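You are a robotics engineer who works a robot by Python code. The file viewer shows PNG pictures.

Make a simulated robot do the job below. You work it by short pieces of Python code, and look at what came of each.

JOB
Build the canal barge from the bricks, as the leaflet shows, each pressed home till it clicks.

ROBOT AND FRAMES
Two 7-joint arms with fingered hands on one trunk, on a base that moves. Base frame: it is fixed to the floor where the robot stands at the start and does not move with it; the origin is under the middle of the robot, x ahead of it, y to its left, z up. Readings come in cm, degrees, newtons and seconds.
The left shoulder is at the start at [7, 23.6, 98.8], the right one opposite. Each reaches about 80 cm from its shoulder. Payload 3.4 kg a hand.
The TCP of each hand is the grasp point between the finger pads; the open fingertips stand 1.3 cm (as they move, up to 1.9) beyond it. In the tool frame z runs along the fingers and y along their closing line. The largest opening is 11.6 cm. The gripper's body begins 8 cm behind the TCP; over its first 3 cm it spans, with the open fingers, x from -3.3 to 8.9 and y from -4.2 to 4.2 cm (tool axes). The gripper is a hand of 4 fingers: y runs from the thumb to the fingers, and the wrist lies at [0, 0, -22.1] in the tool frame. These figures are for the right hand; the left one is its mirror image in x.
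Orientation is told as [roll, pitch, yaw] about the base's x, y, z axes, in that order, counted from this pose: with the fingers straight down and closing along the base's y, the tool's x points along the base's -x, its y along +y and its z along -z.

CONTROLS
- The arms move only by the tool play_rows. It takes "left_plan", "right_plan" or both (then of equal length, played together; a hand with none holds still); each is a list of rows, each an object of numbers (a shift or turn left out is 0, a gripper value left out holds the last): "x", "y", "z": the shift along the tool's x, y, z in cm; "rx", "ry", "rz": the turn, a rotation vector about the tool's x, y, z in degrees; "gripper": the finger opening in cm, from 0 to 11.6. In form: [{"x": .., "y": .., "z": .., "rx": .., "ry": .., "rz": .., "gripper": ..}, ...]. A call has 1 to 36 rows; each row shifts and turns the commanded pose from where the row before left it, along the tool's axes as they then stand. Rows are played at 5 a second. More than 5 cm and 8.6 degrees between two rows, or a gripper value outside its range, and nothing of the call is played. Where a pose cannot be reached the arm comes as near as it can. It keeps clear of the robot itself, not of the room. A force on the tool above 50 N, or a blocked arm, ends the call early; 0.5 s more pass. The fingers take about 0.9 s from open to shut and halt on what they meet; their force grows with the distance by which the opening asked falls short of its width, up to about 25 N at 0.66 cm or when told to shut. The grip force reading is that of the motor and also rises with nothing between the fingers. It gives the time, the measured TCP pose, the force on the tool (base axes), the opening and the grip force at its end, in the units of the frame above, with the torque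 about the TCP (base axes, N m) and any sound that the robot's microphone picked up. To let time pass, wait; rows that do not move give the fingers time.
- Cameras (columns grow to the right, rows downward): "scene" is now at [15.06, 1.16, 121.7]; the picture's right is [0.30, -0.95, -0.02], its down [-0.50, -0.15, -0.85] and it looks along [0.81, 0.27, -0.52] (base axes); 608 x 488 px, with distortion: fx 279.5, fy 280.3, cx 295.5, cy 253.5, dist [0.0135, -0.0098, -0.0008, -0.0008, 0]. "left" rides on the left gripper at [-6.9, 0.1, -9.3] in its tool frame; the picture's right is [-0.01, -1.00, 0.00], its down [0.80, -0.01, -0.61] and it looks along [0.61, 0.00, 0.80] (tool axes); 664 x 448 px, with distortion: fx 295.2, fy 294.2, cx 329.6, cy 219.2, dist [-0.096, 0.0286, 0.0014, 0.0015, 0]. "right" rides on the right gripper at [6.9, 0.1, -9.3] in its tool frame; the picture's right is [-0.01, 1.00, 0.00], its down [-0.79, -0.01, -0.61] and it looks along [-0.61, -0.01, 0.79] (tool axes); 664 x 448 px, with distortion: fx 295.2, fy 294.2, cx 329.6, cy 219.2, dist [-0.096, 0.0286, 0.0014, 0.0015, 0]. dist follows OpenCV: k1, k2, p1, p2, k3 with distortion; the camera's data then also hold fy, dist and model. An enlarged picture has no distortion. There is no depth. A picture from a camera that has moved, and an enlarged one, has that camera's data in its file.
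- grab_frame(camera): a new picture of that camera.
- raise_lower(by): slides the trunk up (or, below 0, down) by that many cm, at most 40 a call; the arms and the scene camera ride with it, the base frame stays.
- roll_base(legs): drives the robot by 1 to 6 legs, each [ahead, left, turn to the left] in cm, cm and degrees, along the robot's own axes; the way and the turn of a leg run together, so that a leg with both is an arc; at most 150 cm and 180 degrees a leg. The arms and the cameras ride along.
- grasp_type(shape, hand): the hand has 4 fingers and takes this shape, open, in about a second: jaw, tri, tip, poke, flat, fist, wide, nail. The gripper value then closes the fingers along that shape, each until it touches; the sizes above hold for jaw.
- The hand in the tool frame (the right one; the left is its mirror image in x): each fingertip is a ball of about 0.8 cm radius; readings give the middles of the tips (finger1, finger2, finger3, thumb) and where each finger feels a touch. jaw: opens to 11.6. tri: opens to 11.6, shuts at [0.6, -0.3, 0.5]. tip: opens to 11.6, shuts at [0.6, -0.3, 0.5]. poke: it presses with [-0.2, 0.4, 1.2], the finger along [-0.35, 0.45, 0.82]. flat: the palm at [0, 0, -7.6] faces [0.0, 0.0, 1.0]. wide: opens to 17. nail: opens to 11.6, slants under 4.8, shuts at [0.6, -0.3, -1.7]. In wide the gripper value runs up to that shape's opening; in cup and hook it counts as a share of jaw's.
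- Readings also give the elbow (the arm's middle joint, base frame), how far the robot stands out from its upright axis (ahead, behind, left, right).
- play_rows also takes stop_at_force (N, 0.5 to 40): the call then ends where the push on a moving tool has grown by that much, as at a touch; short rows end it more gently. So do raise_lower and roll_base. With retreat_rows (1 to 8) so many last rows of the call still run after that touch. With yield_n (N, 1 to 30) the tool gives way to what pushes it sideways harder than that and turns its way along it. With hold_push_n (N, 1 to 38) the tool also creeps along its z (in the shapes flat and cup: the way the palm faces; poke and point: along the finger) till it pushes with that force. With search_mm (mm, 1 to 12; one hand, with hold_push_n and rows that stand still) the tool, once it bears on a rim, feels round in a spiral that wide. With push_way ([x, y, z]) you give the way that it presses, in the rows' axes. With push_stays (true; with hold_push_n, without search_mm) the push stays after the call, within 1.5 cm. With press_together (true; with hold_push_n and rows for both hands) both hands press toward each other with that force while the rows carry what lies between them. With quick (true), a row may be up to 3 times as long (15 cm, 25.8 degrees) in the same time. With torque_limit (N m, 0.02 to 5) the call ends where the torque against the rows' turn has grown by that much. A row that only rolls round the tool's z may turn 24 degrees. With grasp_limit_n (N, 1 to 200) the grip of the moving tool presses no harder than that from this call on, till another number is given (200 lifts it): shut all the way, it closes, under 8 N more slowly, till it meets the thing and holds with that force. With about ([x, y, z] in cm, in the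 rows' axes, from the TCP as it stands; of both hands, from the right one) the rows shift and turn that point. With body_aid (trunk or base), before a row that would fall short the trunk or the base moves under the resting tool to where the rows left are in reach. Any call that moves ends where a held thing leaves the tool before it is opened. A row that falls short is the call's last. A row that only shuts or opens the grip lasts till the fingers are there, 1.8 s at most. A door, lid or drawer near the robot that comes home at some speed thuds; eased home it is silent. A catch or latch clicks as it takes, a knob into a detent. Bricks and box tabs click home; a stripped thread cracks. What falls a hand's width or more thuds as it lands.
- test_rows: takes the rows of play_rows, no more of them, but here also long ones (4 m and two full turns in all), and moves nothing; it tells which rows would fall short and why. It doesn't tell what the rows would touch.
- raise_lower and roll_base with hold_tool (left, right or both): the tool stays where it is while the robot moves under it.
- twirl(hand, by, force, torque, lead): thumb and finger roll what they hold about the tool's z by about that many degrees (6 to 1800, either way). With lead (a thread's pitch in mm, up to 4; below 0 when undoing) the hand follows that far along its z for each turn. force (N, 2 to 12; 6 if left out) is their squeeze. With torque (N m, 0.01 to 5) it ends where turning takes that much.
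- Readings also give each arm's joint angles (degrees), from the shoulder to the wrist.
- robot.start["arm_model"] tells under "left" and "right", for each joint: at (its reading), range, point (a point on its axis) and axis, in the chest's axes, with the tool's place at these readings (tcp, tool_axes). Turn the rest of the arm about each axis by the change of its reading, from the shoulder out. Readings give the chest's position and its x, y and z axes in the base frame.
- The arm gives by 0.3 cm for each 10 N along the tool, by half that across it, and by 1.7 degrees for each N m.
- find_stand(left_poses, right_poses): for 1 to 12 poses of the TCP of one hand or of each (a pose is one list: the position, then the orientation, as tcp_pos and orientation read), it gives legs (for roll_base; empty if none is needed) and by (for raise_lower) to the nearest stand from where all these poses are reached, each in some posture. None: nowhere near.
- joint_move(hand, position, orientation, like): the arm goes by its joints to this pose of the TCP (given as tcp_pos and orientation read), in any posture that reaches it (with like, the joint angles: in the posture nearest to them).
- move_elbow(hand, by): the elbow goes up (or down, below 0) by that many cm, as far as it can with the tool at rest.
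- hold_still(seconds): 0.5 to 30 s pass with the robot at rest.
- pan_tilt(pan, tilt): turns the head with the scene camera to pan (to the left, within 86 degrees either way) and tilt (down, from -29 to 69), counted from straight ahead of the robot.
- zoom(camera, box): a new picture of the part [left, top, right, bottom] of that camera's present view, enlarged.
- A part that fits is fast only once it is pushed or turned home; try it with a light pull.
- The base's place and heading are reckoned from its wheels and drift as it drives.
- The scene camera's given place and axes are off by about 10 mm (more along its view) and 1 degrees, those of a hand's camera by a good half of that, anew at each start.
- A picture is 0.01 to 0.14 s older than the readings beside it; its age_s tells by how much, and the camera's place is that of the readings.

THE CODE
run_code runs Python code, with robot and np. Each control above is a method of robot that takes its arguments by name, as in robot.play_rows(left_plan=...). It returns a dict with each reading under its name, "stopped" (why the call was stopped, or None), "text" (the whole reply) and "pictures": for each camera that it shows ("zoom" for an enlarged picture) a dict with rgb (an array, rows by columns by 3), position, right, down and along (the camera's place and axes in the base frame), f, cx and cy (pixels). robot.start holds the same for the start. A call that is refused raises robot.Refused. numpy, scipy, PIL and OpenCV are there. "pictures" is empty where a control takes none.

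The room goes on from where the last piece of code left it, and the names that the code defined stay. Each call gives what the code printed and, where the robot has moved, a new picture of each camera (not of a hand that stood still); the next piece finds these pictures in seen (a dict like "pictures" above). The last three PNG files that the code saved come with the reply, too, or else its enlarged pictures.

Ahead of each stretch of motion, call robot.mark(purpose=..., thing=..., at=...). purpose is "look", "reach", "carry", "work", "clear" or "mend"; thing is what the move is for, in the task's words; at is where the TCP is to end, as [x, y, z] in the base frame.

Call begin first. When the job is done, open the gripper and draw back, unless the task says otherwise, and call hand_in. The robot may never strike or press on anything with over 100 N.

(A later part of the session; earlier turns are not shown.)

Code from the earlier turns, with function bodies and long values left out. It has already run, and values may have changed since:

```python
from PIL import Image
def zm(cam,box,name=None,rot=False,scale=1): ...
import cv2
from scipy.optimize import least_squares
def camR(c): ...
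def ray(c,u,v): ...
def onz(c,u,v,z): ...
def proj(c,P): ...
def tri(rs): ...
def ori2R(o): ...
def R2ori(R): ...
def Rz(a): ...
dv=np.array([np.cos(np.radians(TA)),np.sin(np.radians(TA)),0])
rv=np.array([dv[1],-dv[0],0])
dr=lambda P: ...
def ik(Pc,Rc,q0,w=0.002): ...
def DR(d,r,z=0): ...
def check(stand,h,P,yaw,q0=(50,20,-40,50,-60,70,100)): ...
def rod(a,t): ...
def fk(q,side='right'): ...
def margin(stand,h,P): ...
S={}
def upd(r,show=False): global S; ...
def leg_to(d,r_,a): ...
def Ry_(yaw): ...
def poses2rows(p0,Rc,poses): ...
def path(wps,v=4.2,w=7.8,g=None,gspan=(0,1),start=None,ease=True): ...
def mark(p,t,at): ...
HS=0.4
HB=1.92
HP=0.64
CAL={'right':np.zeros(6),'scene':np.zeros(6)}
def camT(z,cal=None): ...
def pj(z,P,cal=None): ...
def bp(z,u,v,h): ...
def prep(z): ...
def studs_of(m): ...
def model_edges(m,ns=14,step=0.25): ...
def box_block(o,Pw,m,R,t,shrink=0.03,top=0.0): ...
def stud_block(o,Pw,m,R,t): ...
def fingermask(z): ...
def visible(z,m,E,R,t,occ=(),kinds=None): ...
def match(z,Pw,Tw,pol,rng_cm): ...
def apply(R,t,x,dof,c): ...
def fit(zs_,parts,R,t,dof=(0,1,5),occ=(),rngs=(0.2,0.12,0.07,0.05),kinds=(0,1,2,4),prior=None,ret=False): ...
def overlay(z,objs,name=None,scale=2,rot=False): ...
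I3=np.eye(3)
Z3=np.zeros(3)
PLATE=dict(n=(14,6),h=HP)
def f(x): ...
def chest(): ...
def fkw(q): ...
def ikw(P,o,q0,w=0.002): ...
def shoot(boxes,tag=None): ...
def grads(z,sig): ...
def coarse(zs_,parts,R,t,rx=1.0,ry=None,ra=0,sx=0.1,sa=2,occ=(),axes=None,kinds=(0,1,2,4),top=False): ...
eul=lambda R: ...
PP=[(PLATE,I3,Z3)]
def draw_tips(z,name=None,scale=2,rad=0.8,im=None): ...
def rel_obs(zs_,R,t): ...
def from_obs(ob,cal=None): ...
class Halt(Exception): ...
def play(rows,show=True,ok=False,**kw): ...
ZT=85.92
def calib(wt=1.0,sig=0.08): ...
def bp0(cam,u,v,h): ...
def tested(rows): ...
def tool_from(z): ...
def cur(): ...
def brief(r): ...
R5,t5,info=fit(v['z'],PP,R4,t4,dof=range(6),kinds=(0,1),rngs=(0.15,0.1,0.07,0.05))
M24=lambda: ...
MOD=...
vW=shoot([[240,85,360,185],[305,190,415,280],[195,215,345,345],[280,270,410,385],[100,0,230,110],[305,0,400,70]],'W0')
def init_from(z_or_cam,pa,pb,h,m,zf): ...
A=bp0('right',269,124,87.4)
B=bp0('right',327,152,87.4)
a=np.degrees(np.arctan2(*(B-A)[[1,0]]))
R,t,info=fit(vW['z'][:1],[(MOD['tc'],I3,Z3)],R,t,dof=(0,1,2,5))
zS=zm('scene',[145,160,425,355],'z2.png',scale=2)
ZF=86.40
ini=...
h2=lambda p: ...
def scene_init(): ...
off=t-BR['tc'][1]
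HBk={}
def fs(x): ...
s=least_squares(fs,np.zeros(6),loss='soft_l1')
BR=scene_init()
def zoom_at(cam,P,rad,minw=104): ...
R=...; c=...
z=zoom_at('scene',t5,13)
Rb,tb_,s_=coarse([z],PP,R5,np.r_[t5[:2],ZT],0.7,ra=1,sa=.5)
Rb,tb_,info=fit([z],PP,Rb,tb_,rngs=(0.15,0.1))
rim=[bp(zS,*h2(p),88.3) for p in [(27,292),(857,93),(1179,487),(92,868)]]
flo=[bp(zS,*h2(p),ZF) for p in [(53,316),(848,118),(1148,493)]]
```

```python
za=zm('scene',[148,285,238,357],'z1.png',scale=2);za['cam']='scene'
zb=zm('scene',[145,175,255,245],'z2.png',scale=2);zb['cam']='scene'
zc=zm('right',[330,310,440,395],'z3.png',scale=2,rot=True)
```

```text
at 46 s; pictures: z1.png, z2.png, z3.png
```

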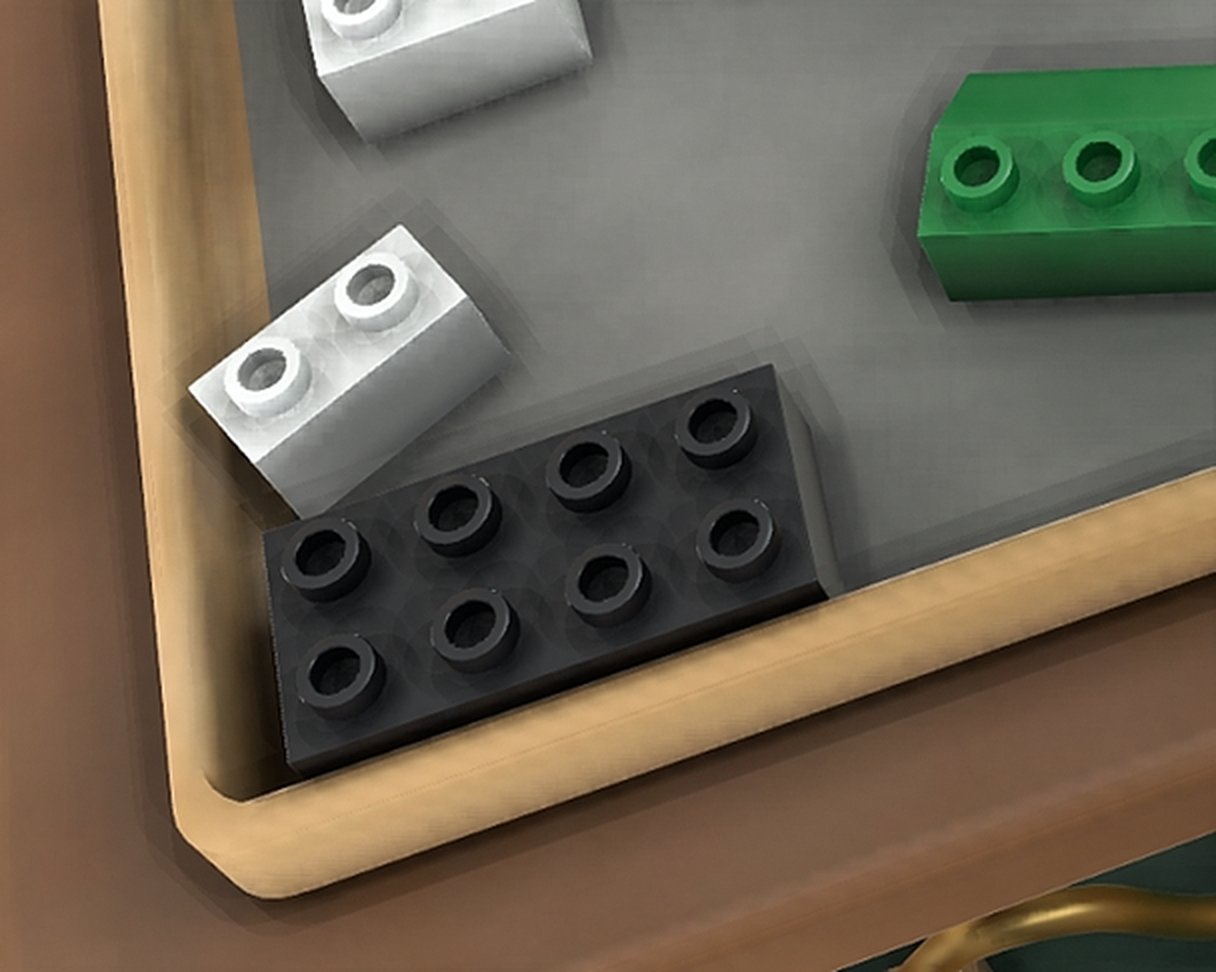

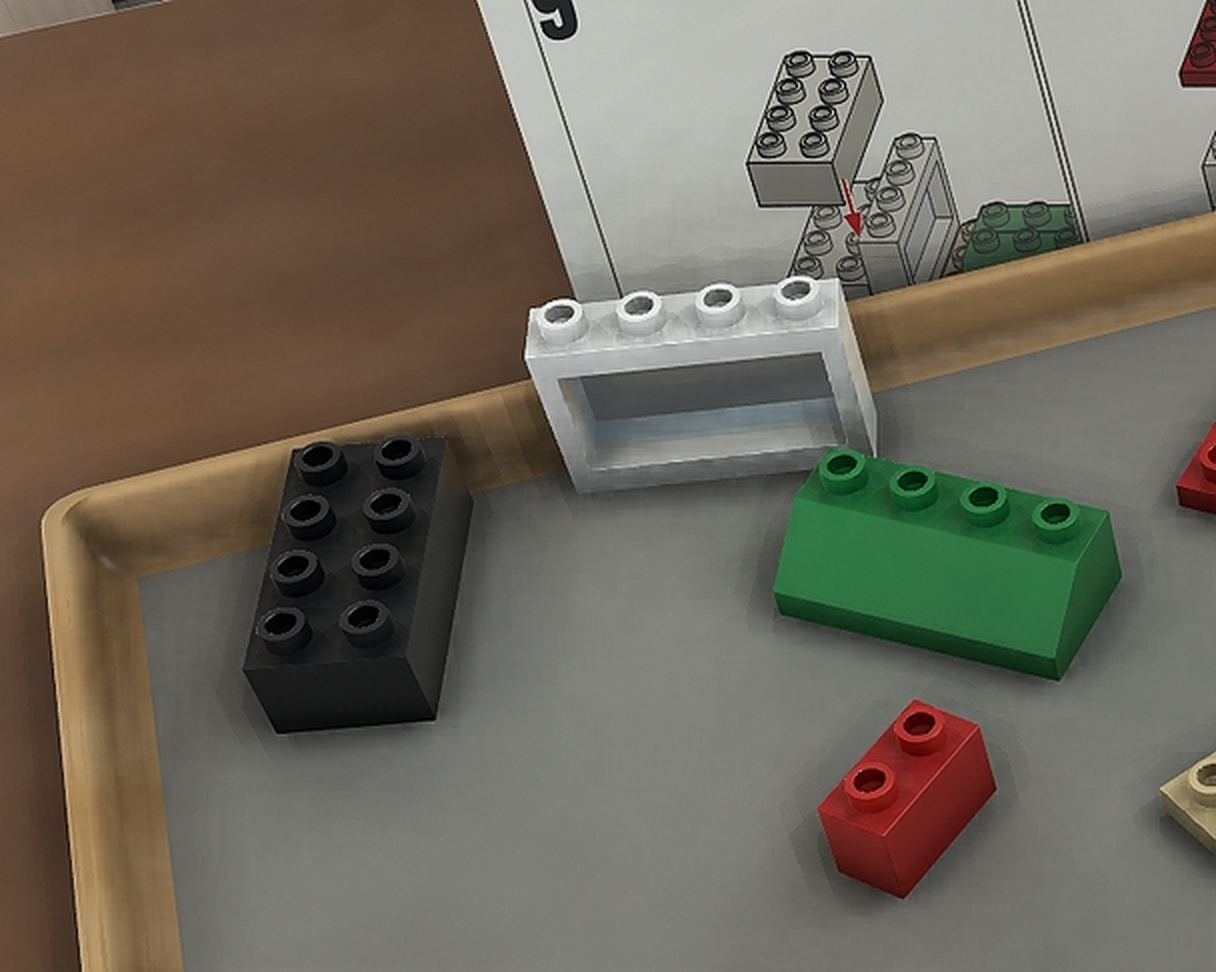

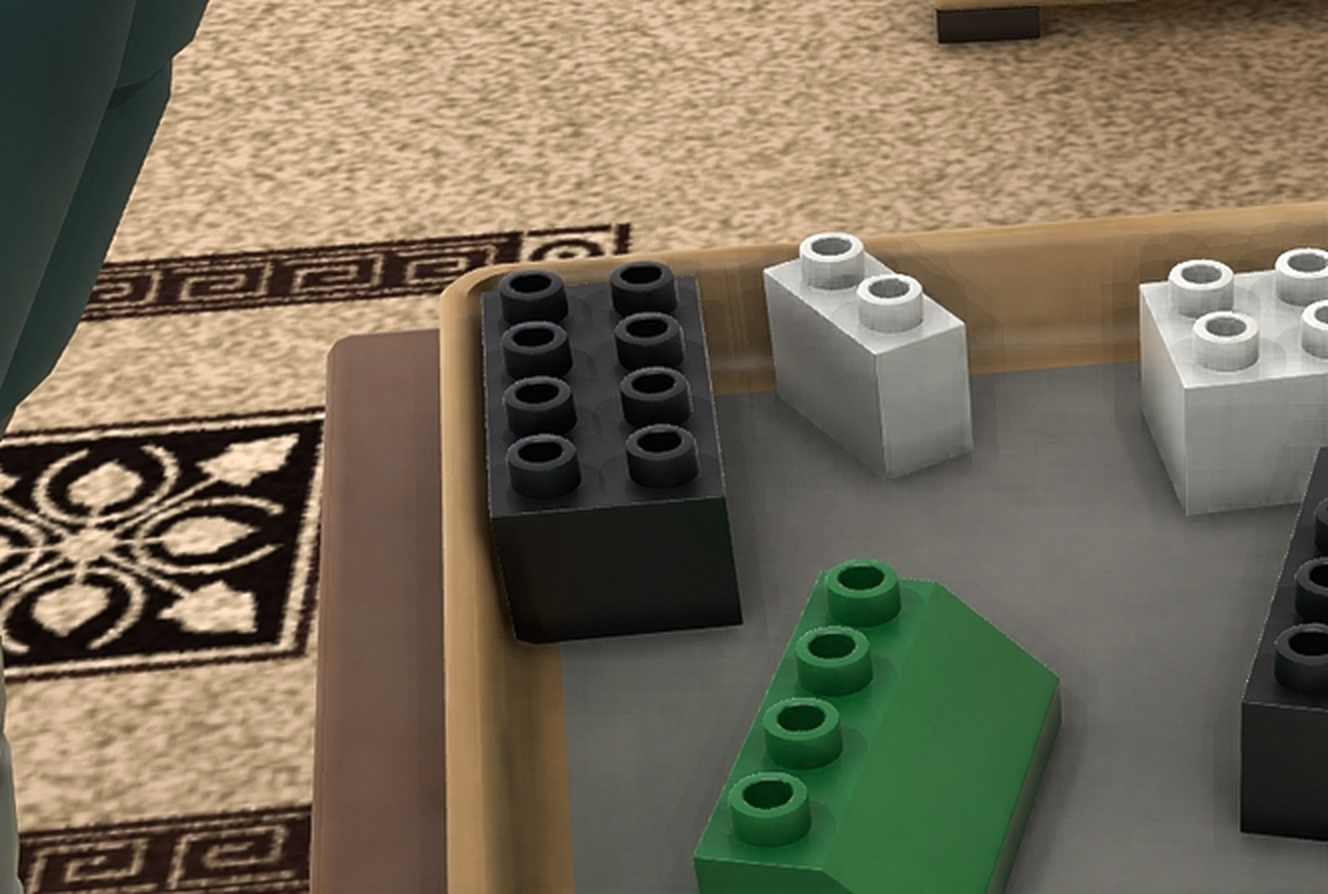

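```python
def unrot(z,p): H,W=z['rgb'].shape[:2];return (W-1-h2(p)[0],H-1-h2(p)[1])
for zz in [87.4,87.7,88.0,88.3,88.6]:
    print(zz,'left wall outer: hand',dr(bp(zc,*unrot(zc,(1100,215)),zz)),'scene',dr(bp(za,*h2((112,150)),zz)),'| front: hand outer',dr(bp(zc,*unrot(zc,(444,700)),zz)),'scene inner',dr(bp(za,*h2((1000,538)),zz)),'| back far sil',dr(bp(zb,*h2((200,458)),zz)),dr(bp(zb,*h2((1150,226)),zz)))
print('front bottom',dr(bp(za,*h2((1000,648)),ZT)),'mat left',dr(bp(za,*h2((250,150)),ZF+.1)),'mat front',dr(bp(zc,*unrot(zc,(566,760)),ZF+.1)),'mat back',dr(bp(zb,*h2((200,562)),ZF+.1)),dr(bp(zb,*h2((1150,322)),ZF+.1)))
zd=zm('right',[370,0,440,60],'z1.png',scale=1.5,rot=True)
ze=zm('scene',[360,225,430,285],'z2.png',scale=1.5);ze['cam']='scene'
def drawmap(extra=(),name='z3.png',box=(56,98,-35,50),sc=14):
    im=np.full((int((box[1]-box[0])*sc),int((box[3]-box[2])*sc),3),235,np.uint8)
    px_=lambda P:(int((np.dot(P,rv)-box[2])*sc),int((box[1]-np.dot(P,dv))*sc))
    for k,(R,c) in list(BR.items())+[('plate',(Rb,tb_))]:
        m=MOD.get(k,PLATE);X,Y=m['n'][0]*.8,m['n'][1]*.8
        cv2.polylines(im,[np.array([px_(c+R@[a*X,b*Y,0]) for a,b in((1,1),(1,-1),(-1,-1),(-1,1))])],True,(0,0,0),1,cv2.LINE_AA)
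        cv2.putText(im,k,px_(c-rv*1),cv2.FONT_HERSHEY_SIMPLEX,.45,(0,0,200),1)
    cv2.polylines(im,[np.array([px_(p) for p in rim])],True,(180,120,40),2)
    for P,rad,col in extra: cv2.circle(im,px_(P),int(rad*sc),col,1,cv2.LINE_AA)
    Image.fromarray(im).save(name)
drawmap()
```

```text
87.4 left wall outer: hand (70.6, -32.8) scene (71.1, -31.6) | front: hand outer (60.1, -20.8) scene inner (61.1, -21.5) | back far sil (95.0, -28.1) (94.8, -7.2)
87.7 left wall outer: hand (70.6, -32.2) scene (70.9, -31.5) | front: hand outer (60.2, -20.3) scene inner (61.0, -21.5) | back far sil (94.6, -28.0) (94.4, -7.3)
88.0 left wall outer: hand (70.5, -31.5) scene (70.7, -31.4) | front: hand outer (60.2, -19.9) scene inner (60.8, -21.4) | back far sil (94.3, -28.0) (94.1, -7.4)
88.3 left wall outer: hand (70.4, -30.8) scene (70.5, -31.3) | front: hand outer (60.3, -19.4) scene inner (60.7, -21.4) | back far sil (93.9, -27.9) (93.7, -7.4)
88.6 left wall outer: hand (70.3, -30.2) scene (70.3, -31.2) | front: hand outer (60.3, -18.9) scene inner (60.5, -21.4) | back far sil (93.5, -27.8) (93.3, -7.5)
front bottom (60.4, -22.0) mat left (71.0, -30.1) mat front (61.5, -20.6) mat back (92.8, -28.6) (92.7, -8.0)
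at 46 s; pictures: z1.png, z2.png, z3.png
```

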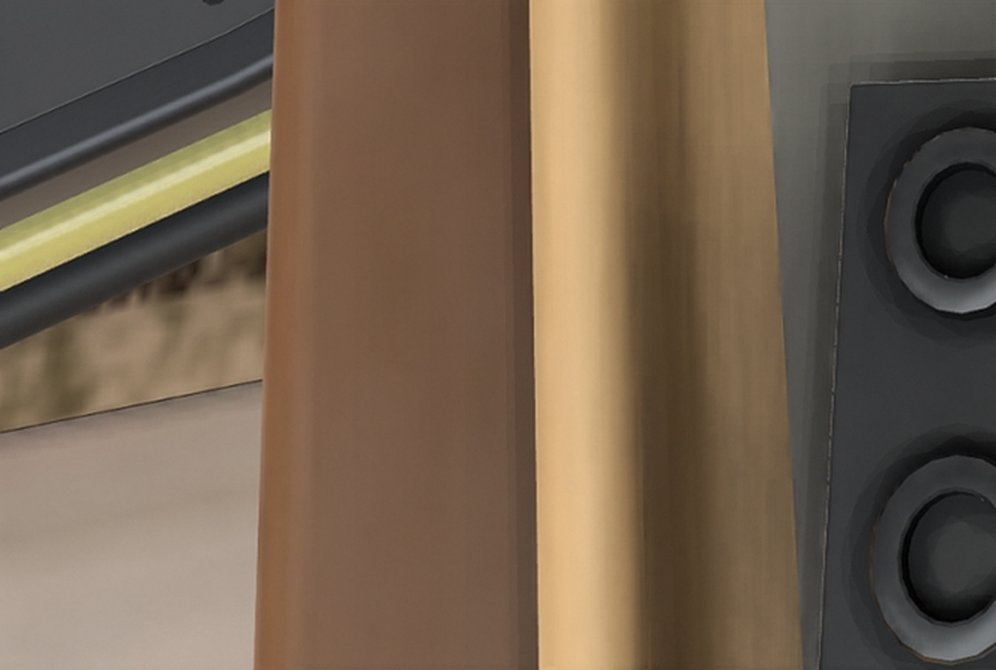

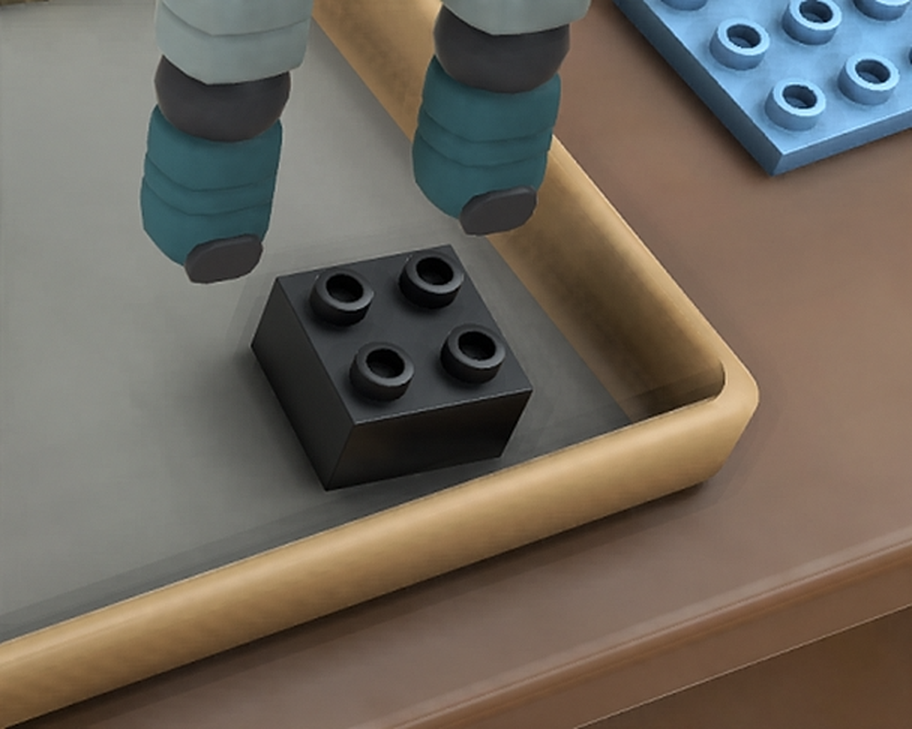

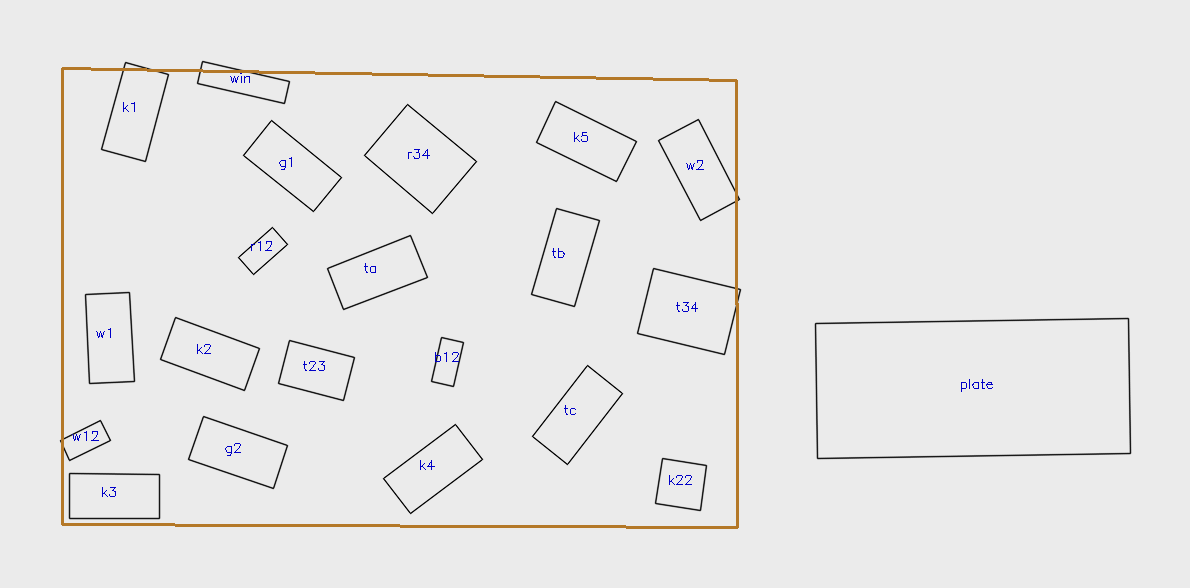

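```python
WALL=dict(l=-30.9,f=60.75,b=93.6,r=18.1,top=88.05)
RB,TB=Rz(eul(Rb)[2]),tb_.copy()     # base plate pose
R,c=BR['k2'];yw=eul(R)[2]+180
mark('reach','black 2x4 brick',c+[0,0,1.6])
play(tested(path([(c+[0,0,6.5],yw)],g=5.0)));print(S['right_fingertips'])
def refresh():
    S['camnow']={c:robot.grab_frame(camera=c)['pictures'][c] for c in('right','scene')}
refresh()
z=zoom_at('scene',cur()[0]+[0,0,3],9);Image.fromarray(z['rgb']).resize((1216,972),Image.LANCZOS).save('z1.png')
```

```text
time_s: 49.1 | tcp_pos: [66.41, 35.4, 92.83] | orientation: [-0.1, 0.0, 82.8] | force: [0.7, 0.0, 0.3] | torque: [0.0, 0.01, 0.0] | finger_gap: 4.99 | grip_force: 0.1 | joint angles: [79.9, 31.9, -74.2, 100.5, -96.9, 101.6, 99.4]
[[1.93, 3.31, 0.44], [-1.93, 3.3, 0.51], [-1.86, -3.3, 0.38], [1.83, -3.31, 0.49]]
at 49 s; pictures: scene, right, z1.png
```

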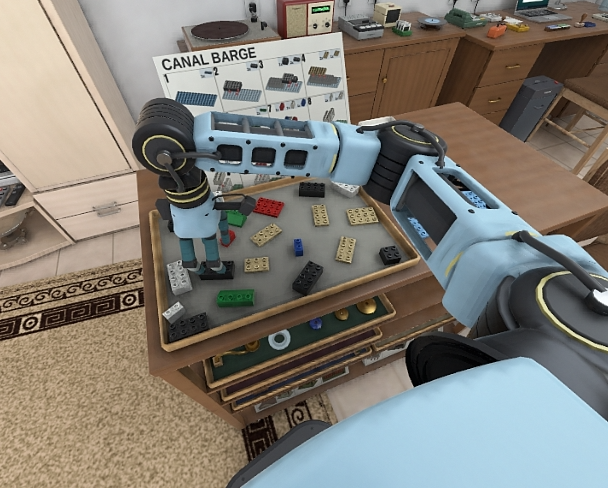

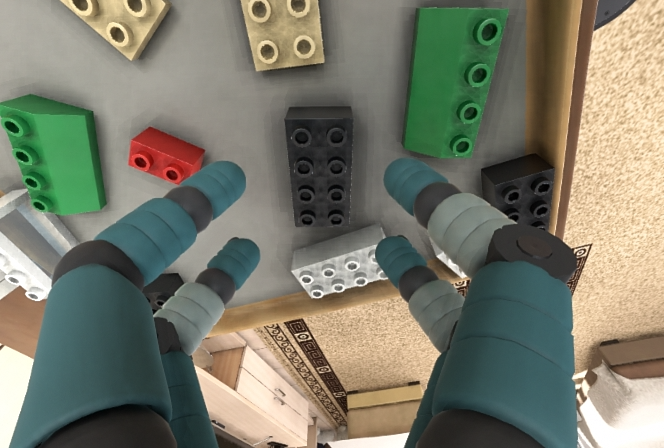

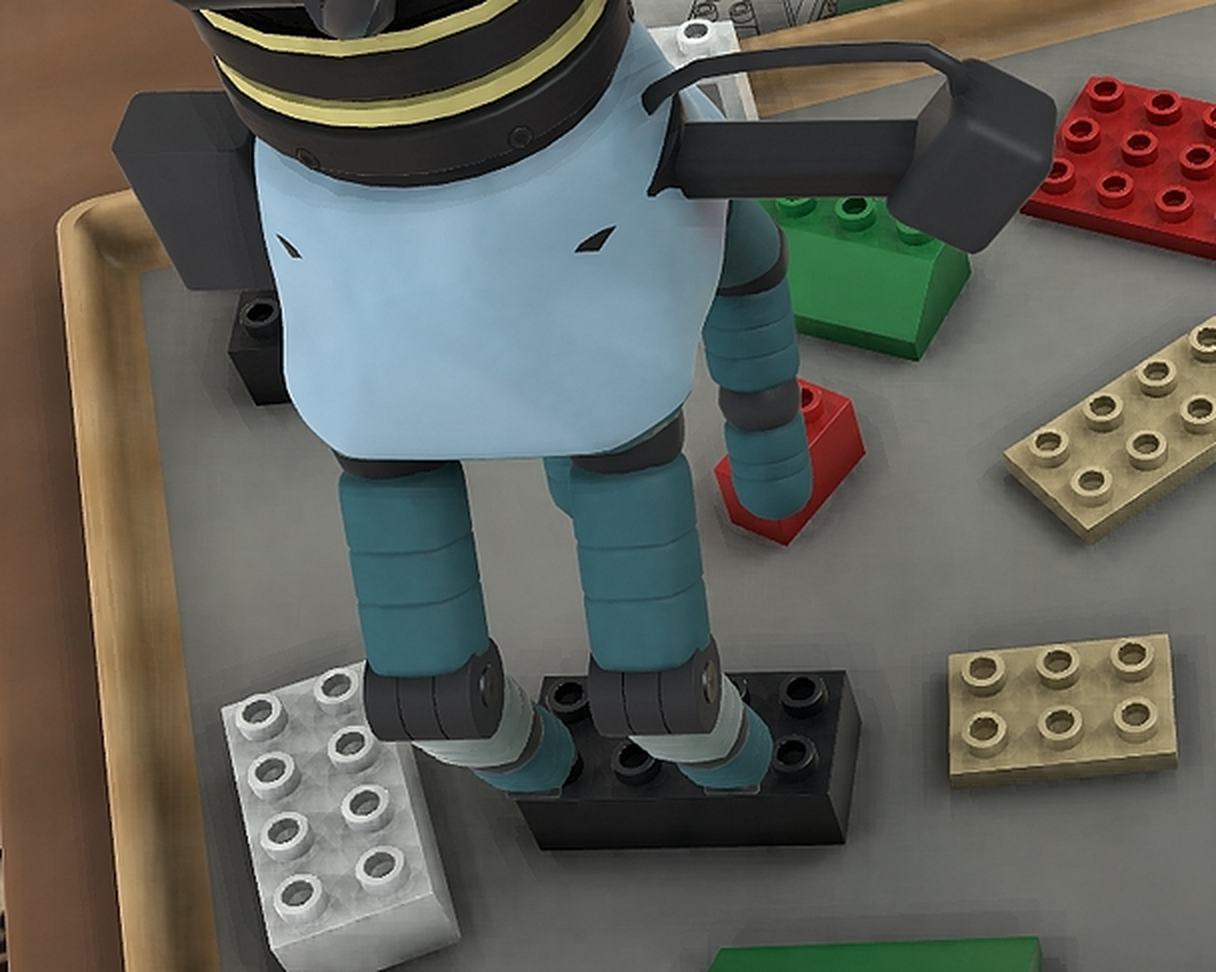

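```python
def caps_now():
    p,R=cur();out=[]
    for t_ in np.array(S['right_fingertips']):
        sg=np.sign(t_[1]);kn=np.array([t_[0],sg*(abs(t_[1])*0.55+3.0),-3.6])
        out+=[(p+R@t_,p+R@kn,0.95),(p+R@kn,p+R@np.array([t_[0],sg*3.2,-8]),1.15)]
    return out
def hz(P,rad):
    if 'camnow' not in S: refresh()
    z=zoom_at('right',P,rad,minw=112);z['caps']=caps_now();return z
def locate(k,rx=0.3,ra=4,save=None):
    R,c=BR[k];m=MOD[k];P_=[(m,I3,Z3)];oc=[(MOD[j],)+BR[j] for j in BR if j!=k and np.linalg.norm(BR[j][1]-c)<9]
    z=hz(c+[0,0,m['h']*.8],max(m['n'])*.8+.8)
    R,c2,s_=coarse([z],P_,R,c,rx,ra=ra,occ=oc,sx=0.07)
    R,c2,info=fit([z],P_,R,c2,dof=(0,1,5),occ=oc,rngs=(0.12,0.08,0.05))
    print('located',k,c2,round(eul(R)[2],2),'moved',(c2-c).round(2),s_,info['inl'],info['n']);BR[k]=(R,c2)
    if save:
        if k[0]=='k': z['gam']=0.6
        overlay(z,[(m,R,c2)],save,scale=1.5)
    if info['inl']<0.45: raise Halt('poor fit')
    return R,c2
R,c=locate('k2',save='z1.png');yw=eul(R)[2]+180
G=c+[0,0,2.05]
play(path([(G,yw)],v=1.8,g=4.4))
play([dict(gripper=3.4),dict(gripper=2.4)],grasp_limit_n=25);print(S['right_fingertips'],cur()[0]-G)
```

```text
located k2 [66.428 35.852 86.4  ] -97.37 moved [ 0.06 -0.    0.  ] 0.85 0.75 247
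time_s: 50.4 | tcp_pos: [66.2, 36.04, 88.42] | orientation: [0.0, 0.1, 82.8] | force: [0.0, -0.8, 0.2] | torque: [0.0, -0.01, -0.02] | finger_gap: 4.33 | grip_force: 0.0 | joint angles: [75.9, 31.3, -77.3, 99.8, -101.2, 97.0, 99.2]
time_s: 52.0 | tcp_pos: [66.22, 36.11, 88.68] | orientation: [-0.1, 0.0, 82.8] | force: [0.4, 0.1, 8.3] | torque: [-0.06, 0.03, 0.08] | finger_gap: 2.5 | grip_force: 6.4 | joint angles: [76.0, 31.3, -77.2, 99.7, -101.1, 97.2, 99.0]
     {'right_mean force': [0.02, -0.57, 4.28]}
[[1.92, 1.81, 0.43], [-1.91, 1.83, 0.44], [-1.86, -1.89, 0.39], [1.89, -1.87, 0.41]] [-0.308  0.054  0.08 ]
at 52 s; pictures: scene, right, z1.png
```

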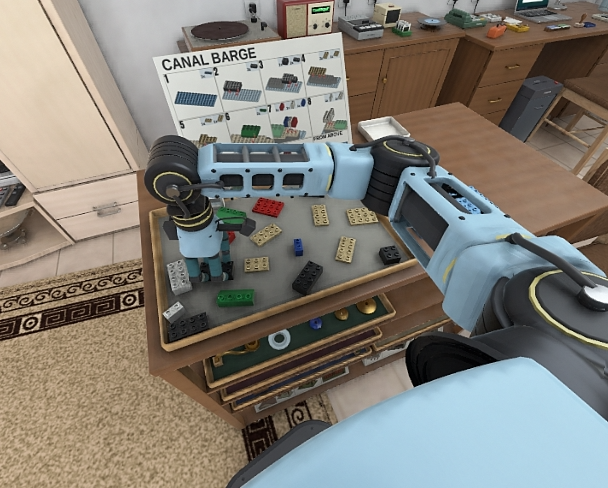

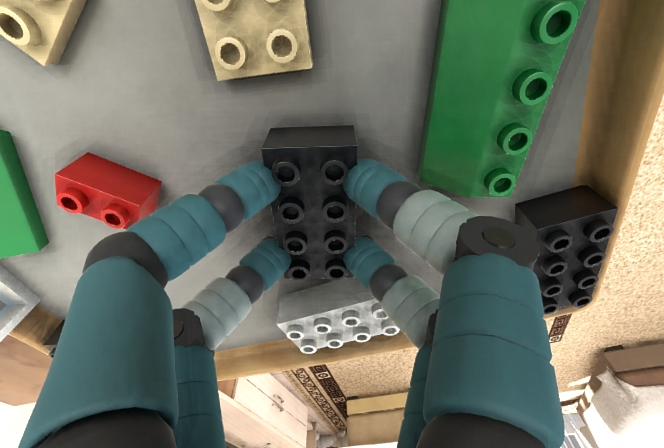

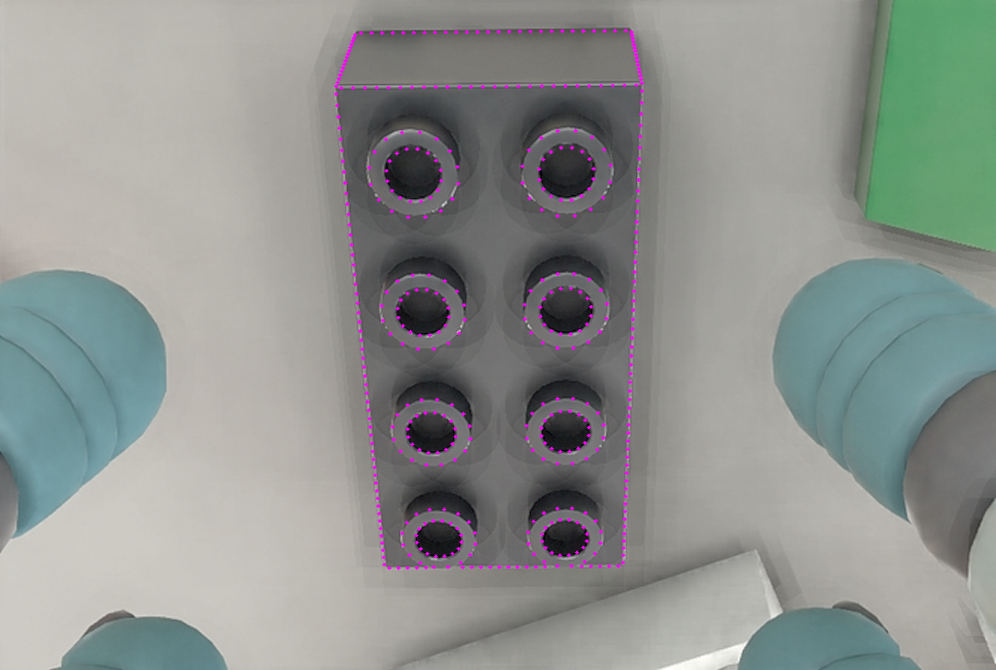

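```python
print(S['text']);refresh()
z=hz(c+[0,0,1.5],3.6);z['gam']=0.7
R6,t6,info=fit([z],[(MOD['k2'],I3,Z3)],R,c,dof=range(6));print(t6,eul(R6),info)
im=overlay(z,[(MOD['k2'],R6,t6)]);draw_tips(z,'z1.png',im=im)
z=zoom_at('scene',c+[0,0,2],4);Image.fromarray(z['rgb']).resize((1216,972),Image.LANCZOS).save('z2.png')
print(cur()[0],G)
```

```text
time_s: 52.0
left_tcp_pos: [38.22, 73.09, 128.93]
left_orientation: [0.1, 0.0, 25.5]
left_contact_force: [0.0, -0.2, 0.2]
left_mean force: [0.11, 0.04, 0.0]
left_wrist_torque: [-0.04, 0.02, -0.02]
left_finger_gap: 11.58
left_grip_force: 0.2
left_shape: jaw
left_fingertips: [[-1.86, 6.62, 0.45], [1.89, 6.57, 0.46], [1.87, -6.55, 0.53], [-1.82, -6.58, 0.45]]
left_joint angles: [-1.3, 146.3, 20.6, 71.9, 144.3, -115.0, 96.7]
left_elbow: [13.69, 62.81, 135.8]
right_tcp_pos: [66.22, 36.11, 88.68]
right_orientation: [-0.1, 0.0, 82.8]
right_contact_force: [0.4, 0.1, 8.3]
right_mean force: [0.02, -0.57, 4.28]
right_wrist_torque: [-0.06, 0.03, 0.08]
right_finger_gap: 2.5
right_grip_force: 6.4
right_shape: tip
right_fingertips: [[1.92, 1.81, 0.43], [-1.91, 1.83, 0.44], [-1.86, -1.89, 0.39], [1.89, -1.87, 0.41]]
right_joint angles: [76.0, 31.3, -77.2, 99.7, -101.1, 97.2, 99.0]
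right_elbow: [64.36, 5.76, 106.81]
right joints allow a turn about the tool's z of: [80.0, -270.0]
trunk travel left (down, up): [-63.1, 30.9]
robot x, y, heading: [20.9, 24.59, 25.5]
stands out: [52.5, 26.3, 45.2, 42.0]
chest position: [20.92, 24.22, 112.87]
chest axes: [[0.9024, 0.4308, -0.0016], [-0.4308, 0.9024, -0.0007], [0.0011, 0.0013, 1.0]]
head pan, tilt: [-34.9, 52.0]
[66.125 36.003 86.263] [ -9.14   1.88 -96.25] {'n': 62, 'N': 236, 'rms': 0.0138, 'inl': 0.18, 'bias': {0: -0.003, 1: 0.005}}
[66.121 35.906 88.53 ] [66.428 35.852 88.45 ]
at 52 s; pictures: z1.png, z2.png
```

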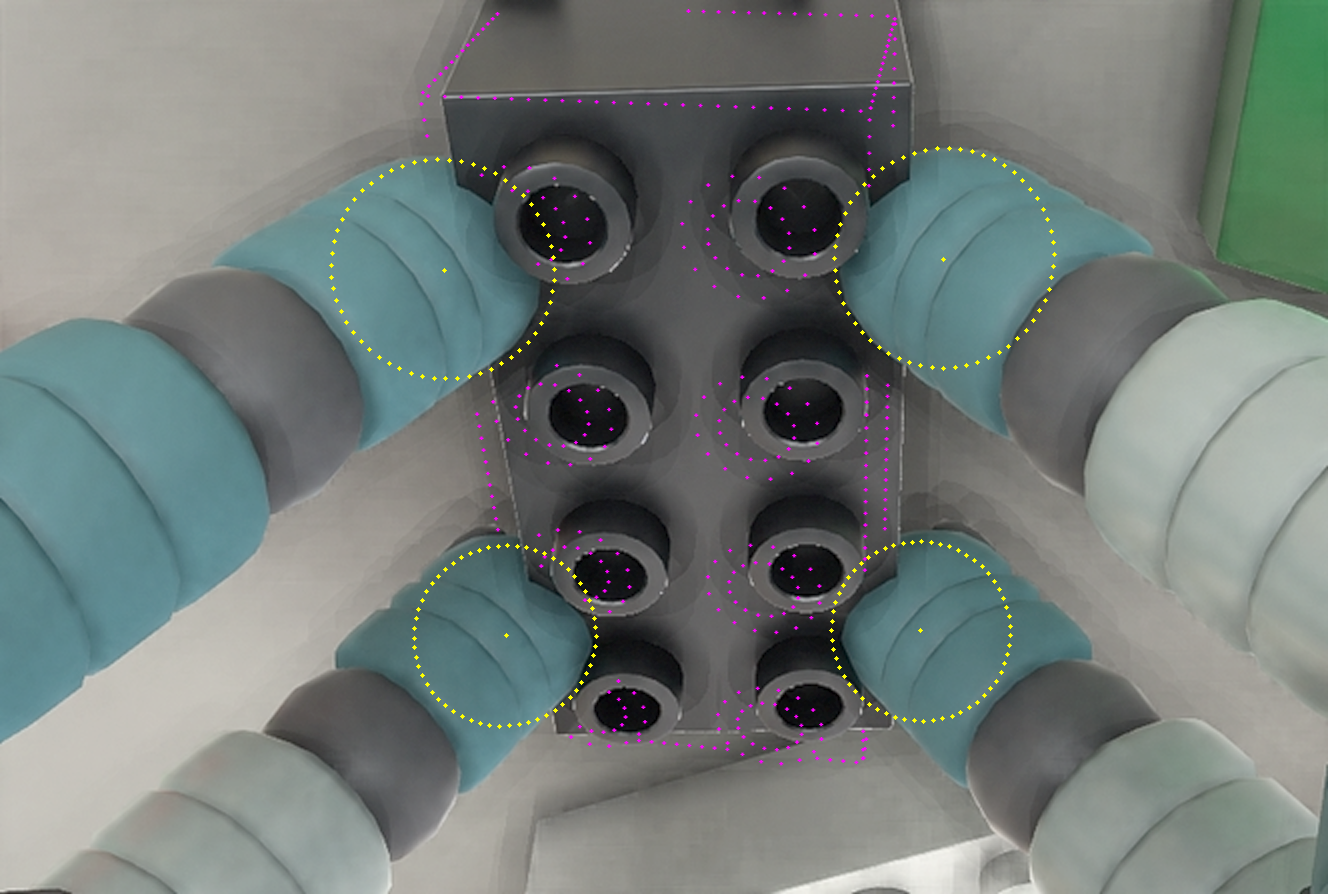

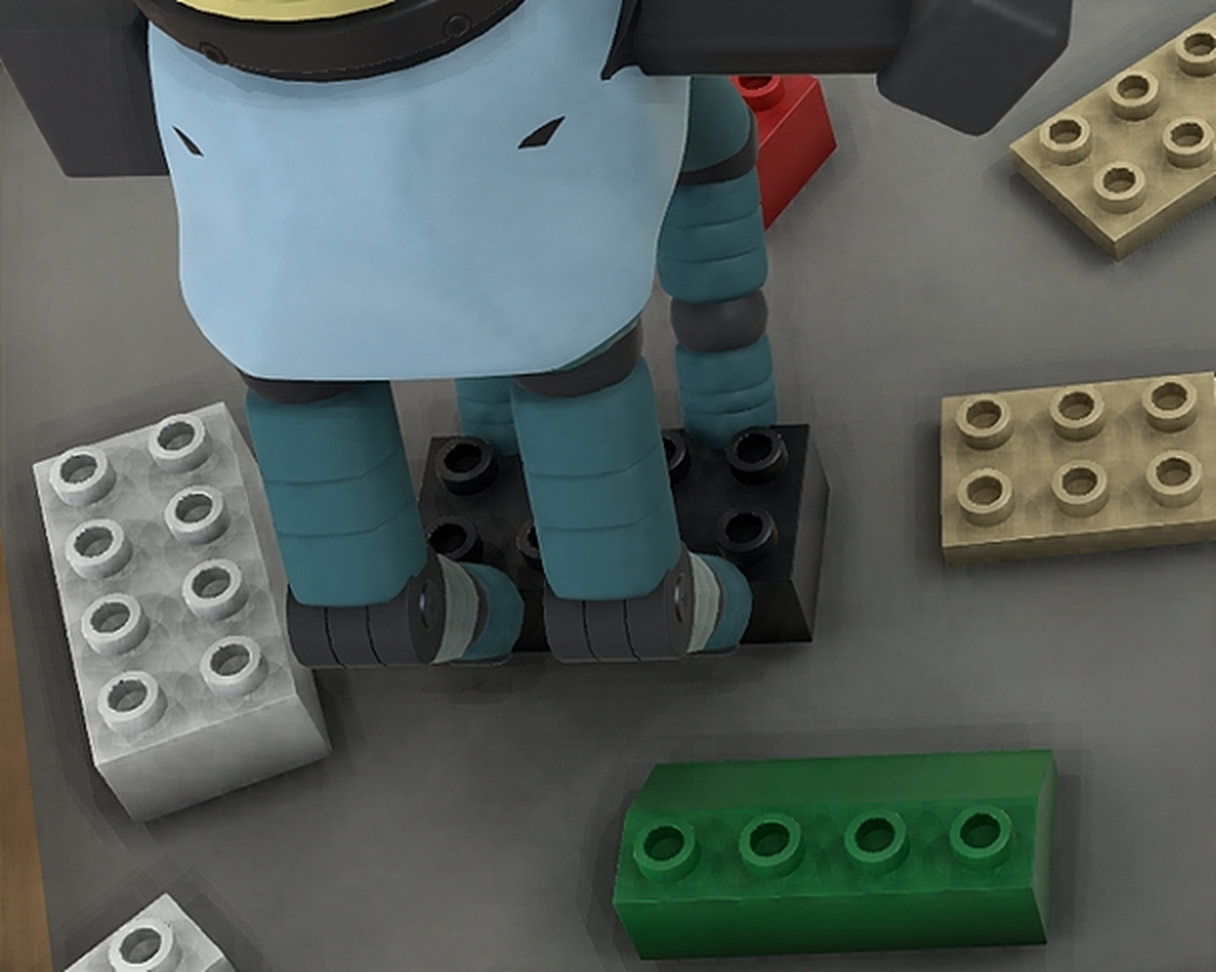

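```python
upd(robot.hold_still(seconds=0.5),True);print(S['right_fingertips']);refresh()
z=hz(c+[0,0,1.5],3.8);z['gam']=0.7;z['caps']=[]
P_=[(MOD['k2'],I3,Z3)]
R6,t6,s_=coarse([z],P_,R,c,0.5,ra=2,sa=1,sx=0.05)
R6,t6,info=fit([z],P_,R6,t6,dof=range(6),rngs=(0.1,0.07,0.05));print(t6,eul(R6),info)
im=overlay(z,[(MOD['k2'],R6,t6)]);draw_tips(z,'z1.png',im=im)
p_,R_=cur();print(R_.T@(t6-p_))
```

```text
time_s: 52.5 | tcp_pos: [66.19, 36.1, 88.7] | orientation: [-0.1, 0.0, 82.8] | force: [0.8, 0.2, 2.4] | torque: [-0.03, 0.02, 0.03] | finger_gap: 2.48 | grip_force: 3.5 | joint angles: [76.1, 31.2, -77.2, 99.7, -101.1, 97.2, 99.0]
     {'right_mean force': [0.21, -0.19, 7.31]}
[[1.86, 1.86, 0.37], [-1.85, 1.96, 0.39], [-1.86, -1.89, 0.39], [1.91, -2.01, 0.34]]
[66.075 35.772 86.354] [ -0.32   0.36 -96.41] {'n': 232, 'N': 262, 'rms': 0.0065, 'inl': 0.82, 'bias': {0: 0.003, 1: 0.003}}
[0.128 0.004 2.204]
at 52 s; pictures: scene, z1.png
```

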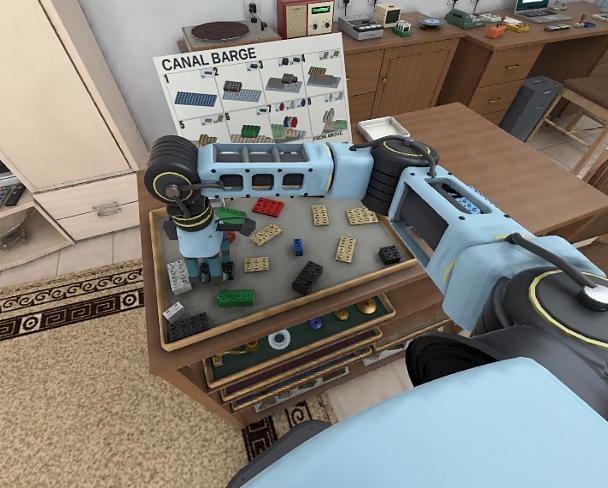

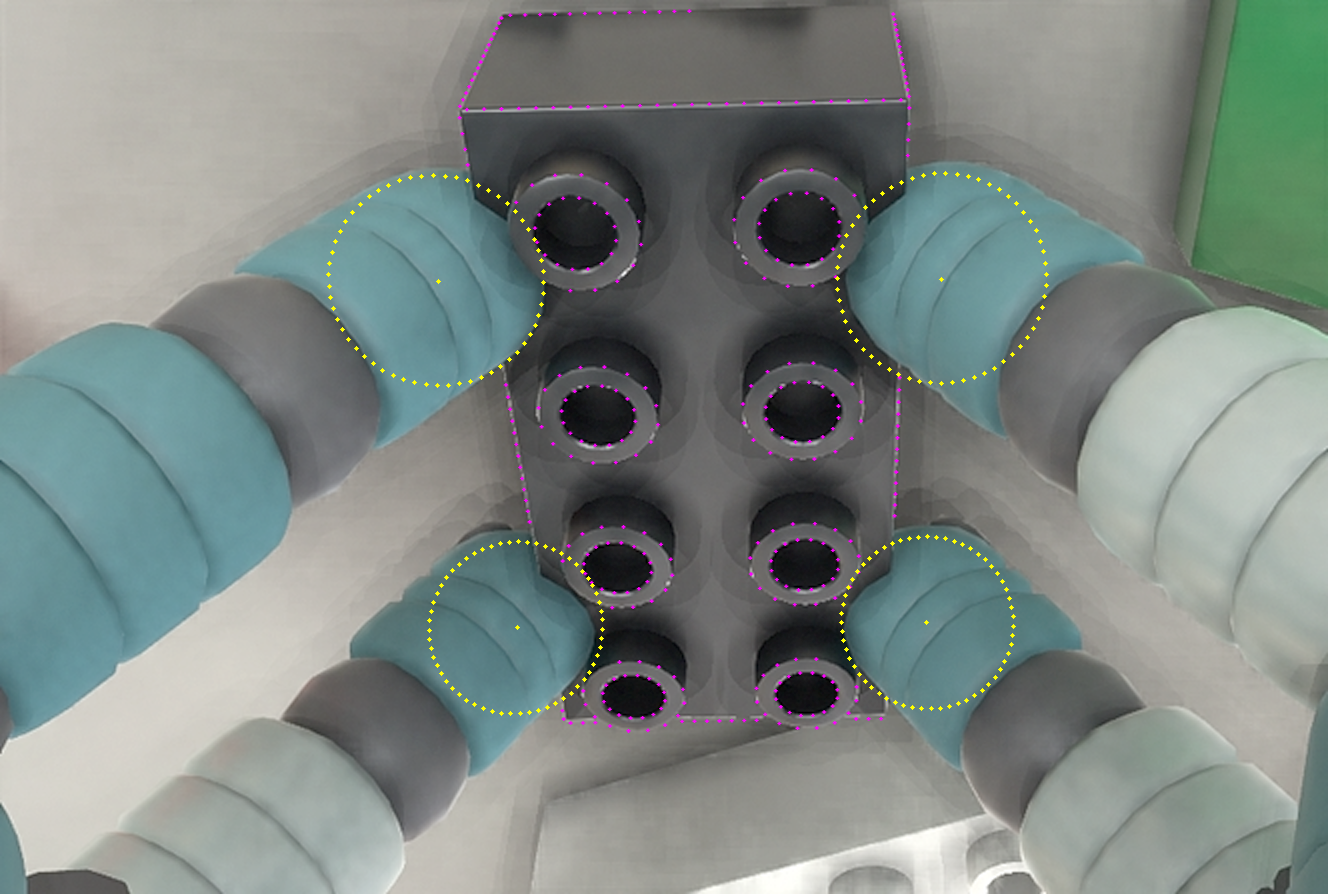

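```python
play([dict(z=-0.25),dict(z=-0.3),dict(),dict()],ok=True);print(S['right_fingertips']);refresh()
p_,R_=cur()
z=hz(c+[0,0,1.9],3.8);z['gam']=0.7;z['caps']=[]
for dz in (0,0.2,0.4):
    R7,t7,s_=coarse([z],P_,R6,t6+[0,0,dz],0.3,ra=2,sa=1,sx=0.05)
    R7,t7,info=fit([z],P_,R7,t7,dof=range(6),rngs=(0.1,0.07,0.05));print(t7,eul(R7),info)
im=overlay(z,[(MOD['k2'],R7,t7)]);draw_tips(z,'z1.png',im=im)
print(p_,R_.T@(t7-p_))
```

```text
time_s: 53.9 | tcp_pos: [66.2, 35.95, 88.98] | orientation: [-0.1, 0.0, 82.7] | force: [1.1, -0.3, -0.2] | torque: [0.01, 0.01, -0.02] | finger_gap: 2.24 | grip_force: 0.3 | joint angles: [76.3, 31.3, -76.9, 99.9, -100.7, 97.6, 99.2]
     {'right_mean force': [-0.1, -0.37, -0.09], 'right_touch': [[1.97, 1.59, 0.51], [-1.88, 1.65, 0.51], [-1.93, -1.63, 0.44], [1.9, -1.55, 0.48]]}
[[1.86, 1.88, 0.53], [-1.9, 1.87, 0.47], [-1.88, -2.01, 0.51], [1.85, -1.96, 0.42]]
[66.242 35.92  86.614] [ -0.09   0.58 -96.74] {'n': 229, 'N': 263, 'rms': 0.0062, 'inl': 0.8, 'bias': {0: 0.002, 1: 0.004}}
[66.241 35.919 86.616] [ -0.1    0.58 -96.71] {'n': 235, 'N': 263, 'rms': 0.0059, 'inl': 0.84, 'bias': {0: 0.002, 1: 0.004}}
[66.242 35.921 86.614] [ -0.11   0.58 -96.72] {'n': 232, 'N': 263, 'rms': 0.0062, 'inl': 0.82, 'bias': {0: 0.002, 1: 0.003}}
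[66.261 36.035 88.941] [0.113 0.008 2.327]
at 54 s; pictures: scene, z1.png
```

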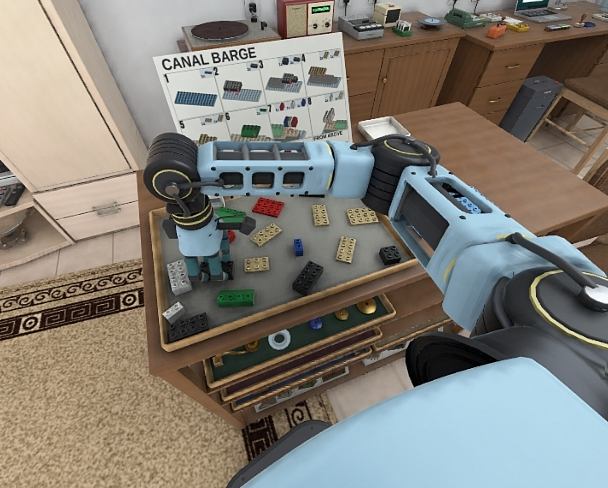

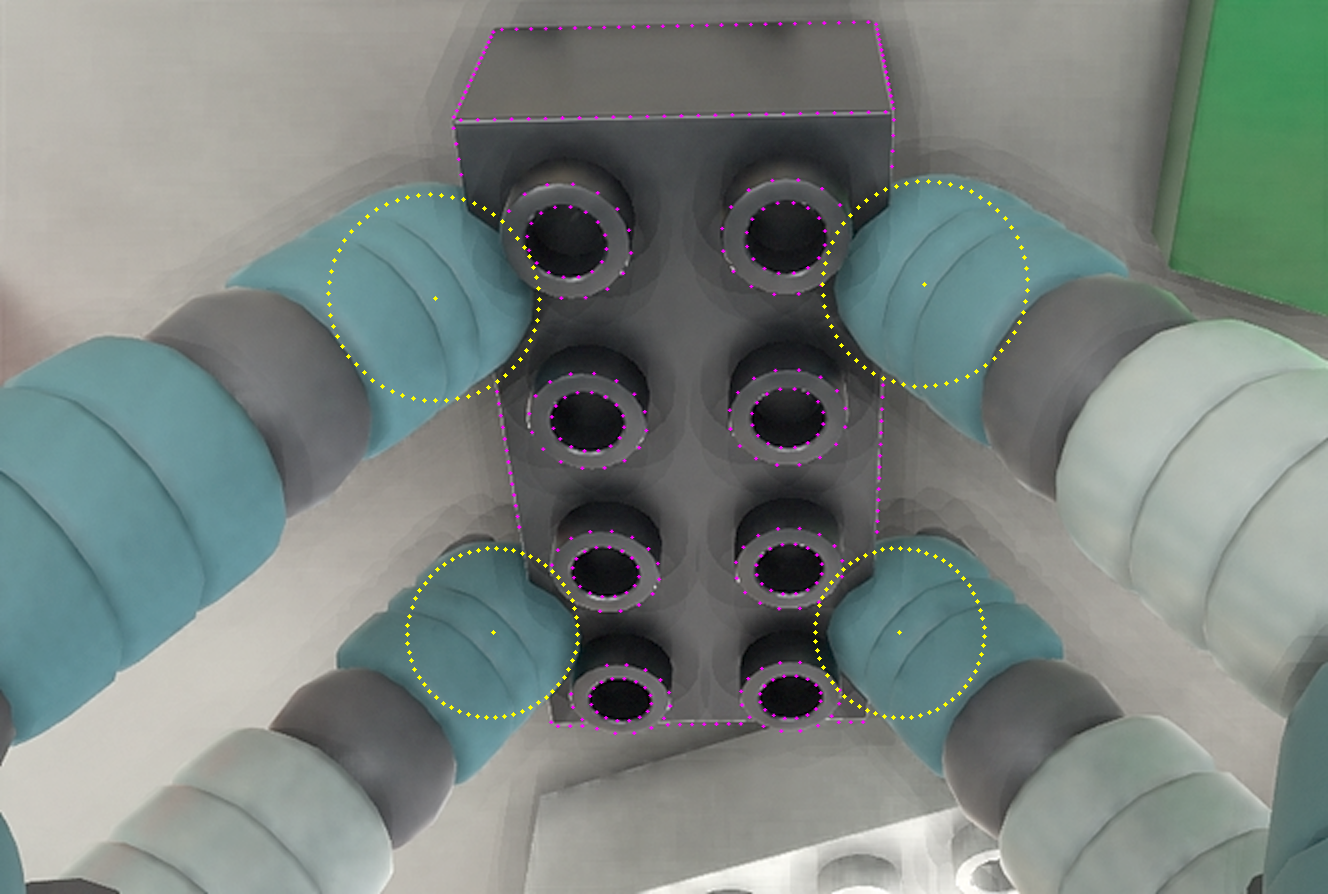

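```python
play([dict(gripper=1.9),dict(),dict()],ok=True,grasp_limit_n=12);print(S['right_fingertips']);refresh()
p_,R_=cur()
z=hz(c+[0,0,1.9],3.8);z['gam']=0.7;z['caps']=[]
R7,t7,s_=coarse([z],P_,R7,t7,0.3,ra=2,sa=1,sx=0.05)
R7,t7,info=fit([z],P_,R7,t7,dof=range(6),rngs=(0.1,0.07,0.05));print(t7,eul(R7),info)
im=overlay(z,[(MOD['k2'],R7,t7)]);draw_tips(z,'z1.png',im=im)
print(p_,R_.T@(t7-p_))
```

```text
time_s: 54.9 | tcp_pos: [66.2, 35.96, 88.98] | orientation: [-0.1, 0.0, 82.7] | force: [-0.2, 0.3, 0.0] | torque: [-0.01, -0.01, 0.0] | finger_gap: 2.24 | grip_force: 11.7 | joint angles: [76.3, 31.3, -76.9, 99.9, -100.7, 97.6, 99.2]
     {'right_mean force': [0.1, 0.03, 0.03], 'right_touch': [[1.83, 1.5, 0.39], [-1.85, 1.58, 0.42], [-1.91, -1.62, 0.36], [1.88, -1.52, 0.36]]}
[[1.93, 1.71, 0.44], [-1.9, 1.85, 0.36], [-1.91, -1.71, 0.49], [1.9, -1.77, 0.42]]
[66.271 35.916 86.678] [ -0.02   0.47 -96.54] {'n': 216, 'N': 251, 'rms': 0.0064, 'inl': 0.8, 'bias': {0: 0.003, 1: 0.004}}
[66.261 36.036 88.942] [ 0.115 -0.022  2.264]
at 55 s; pictures: scene, z1.png
```

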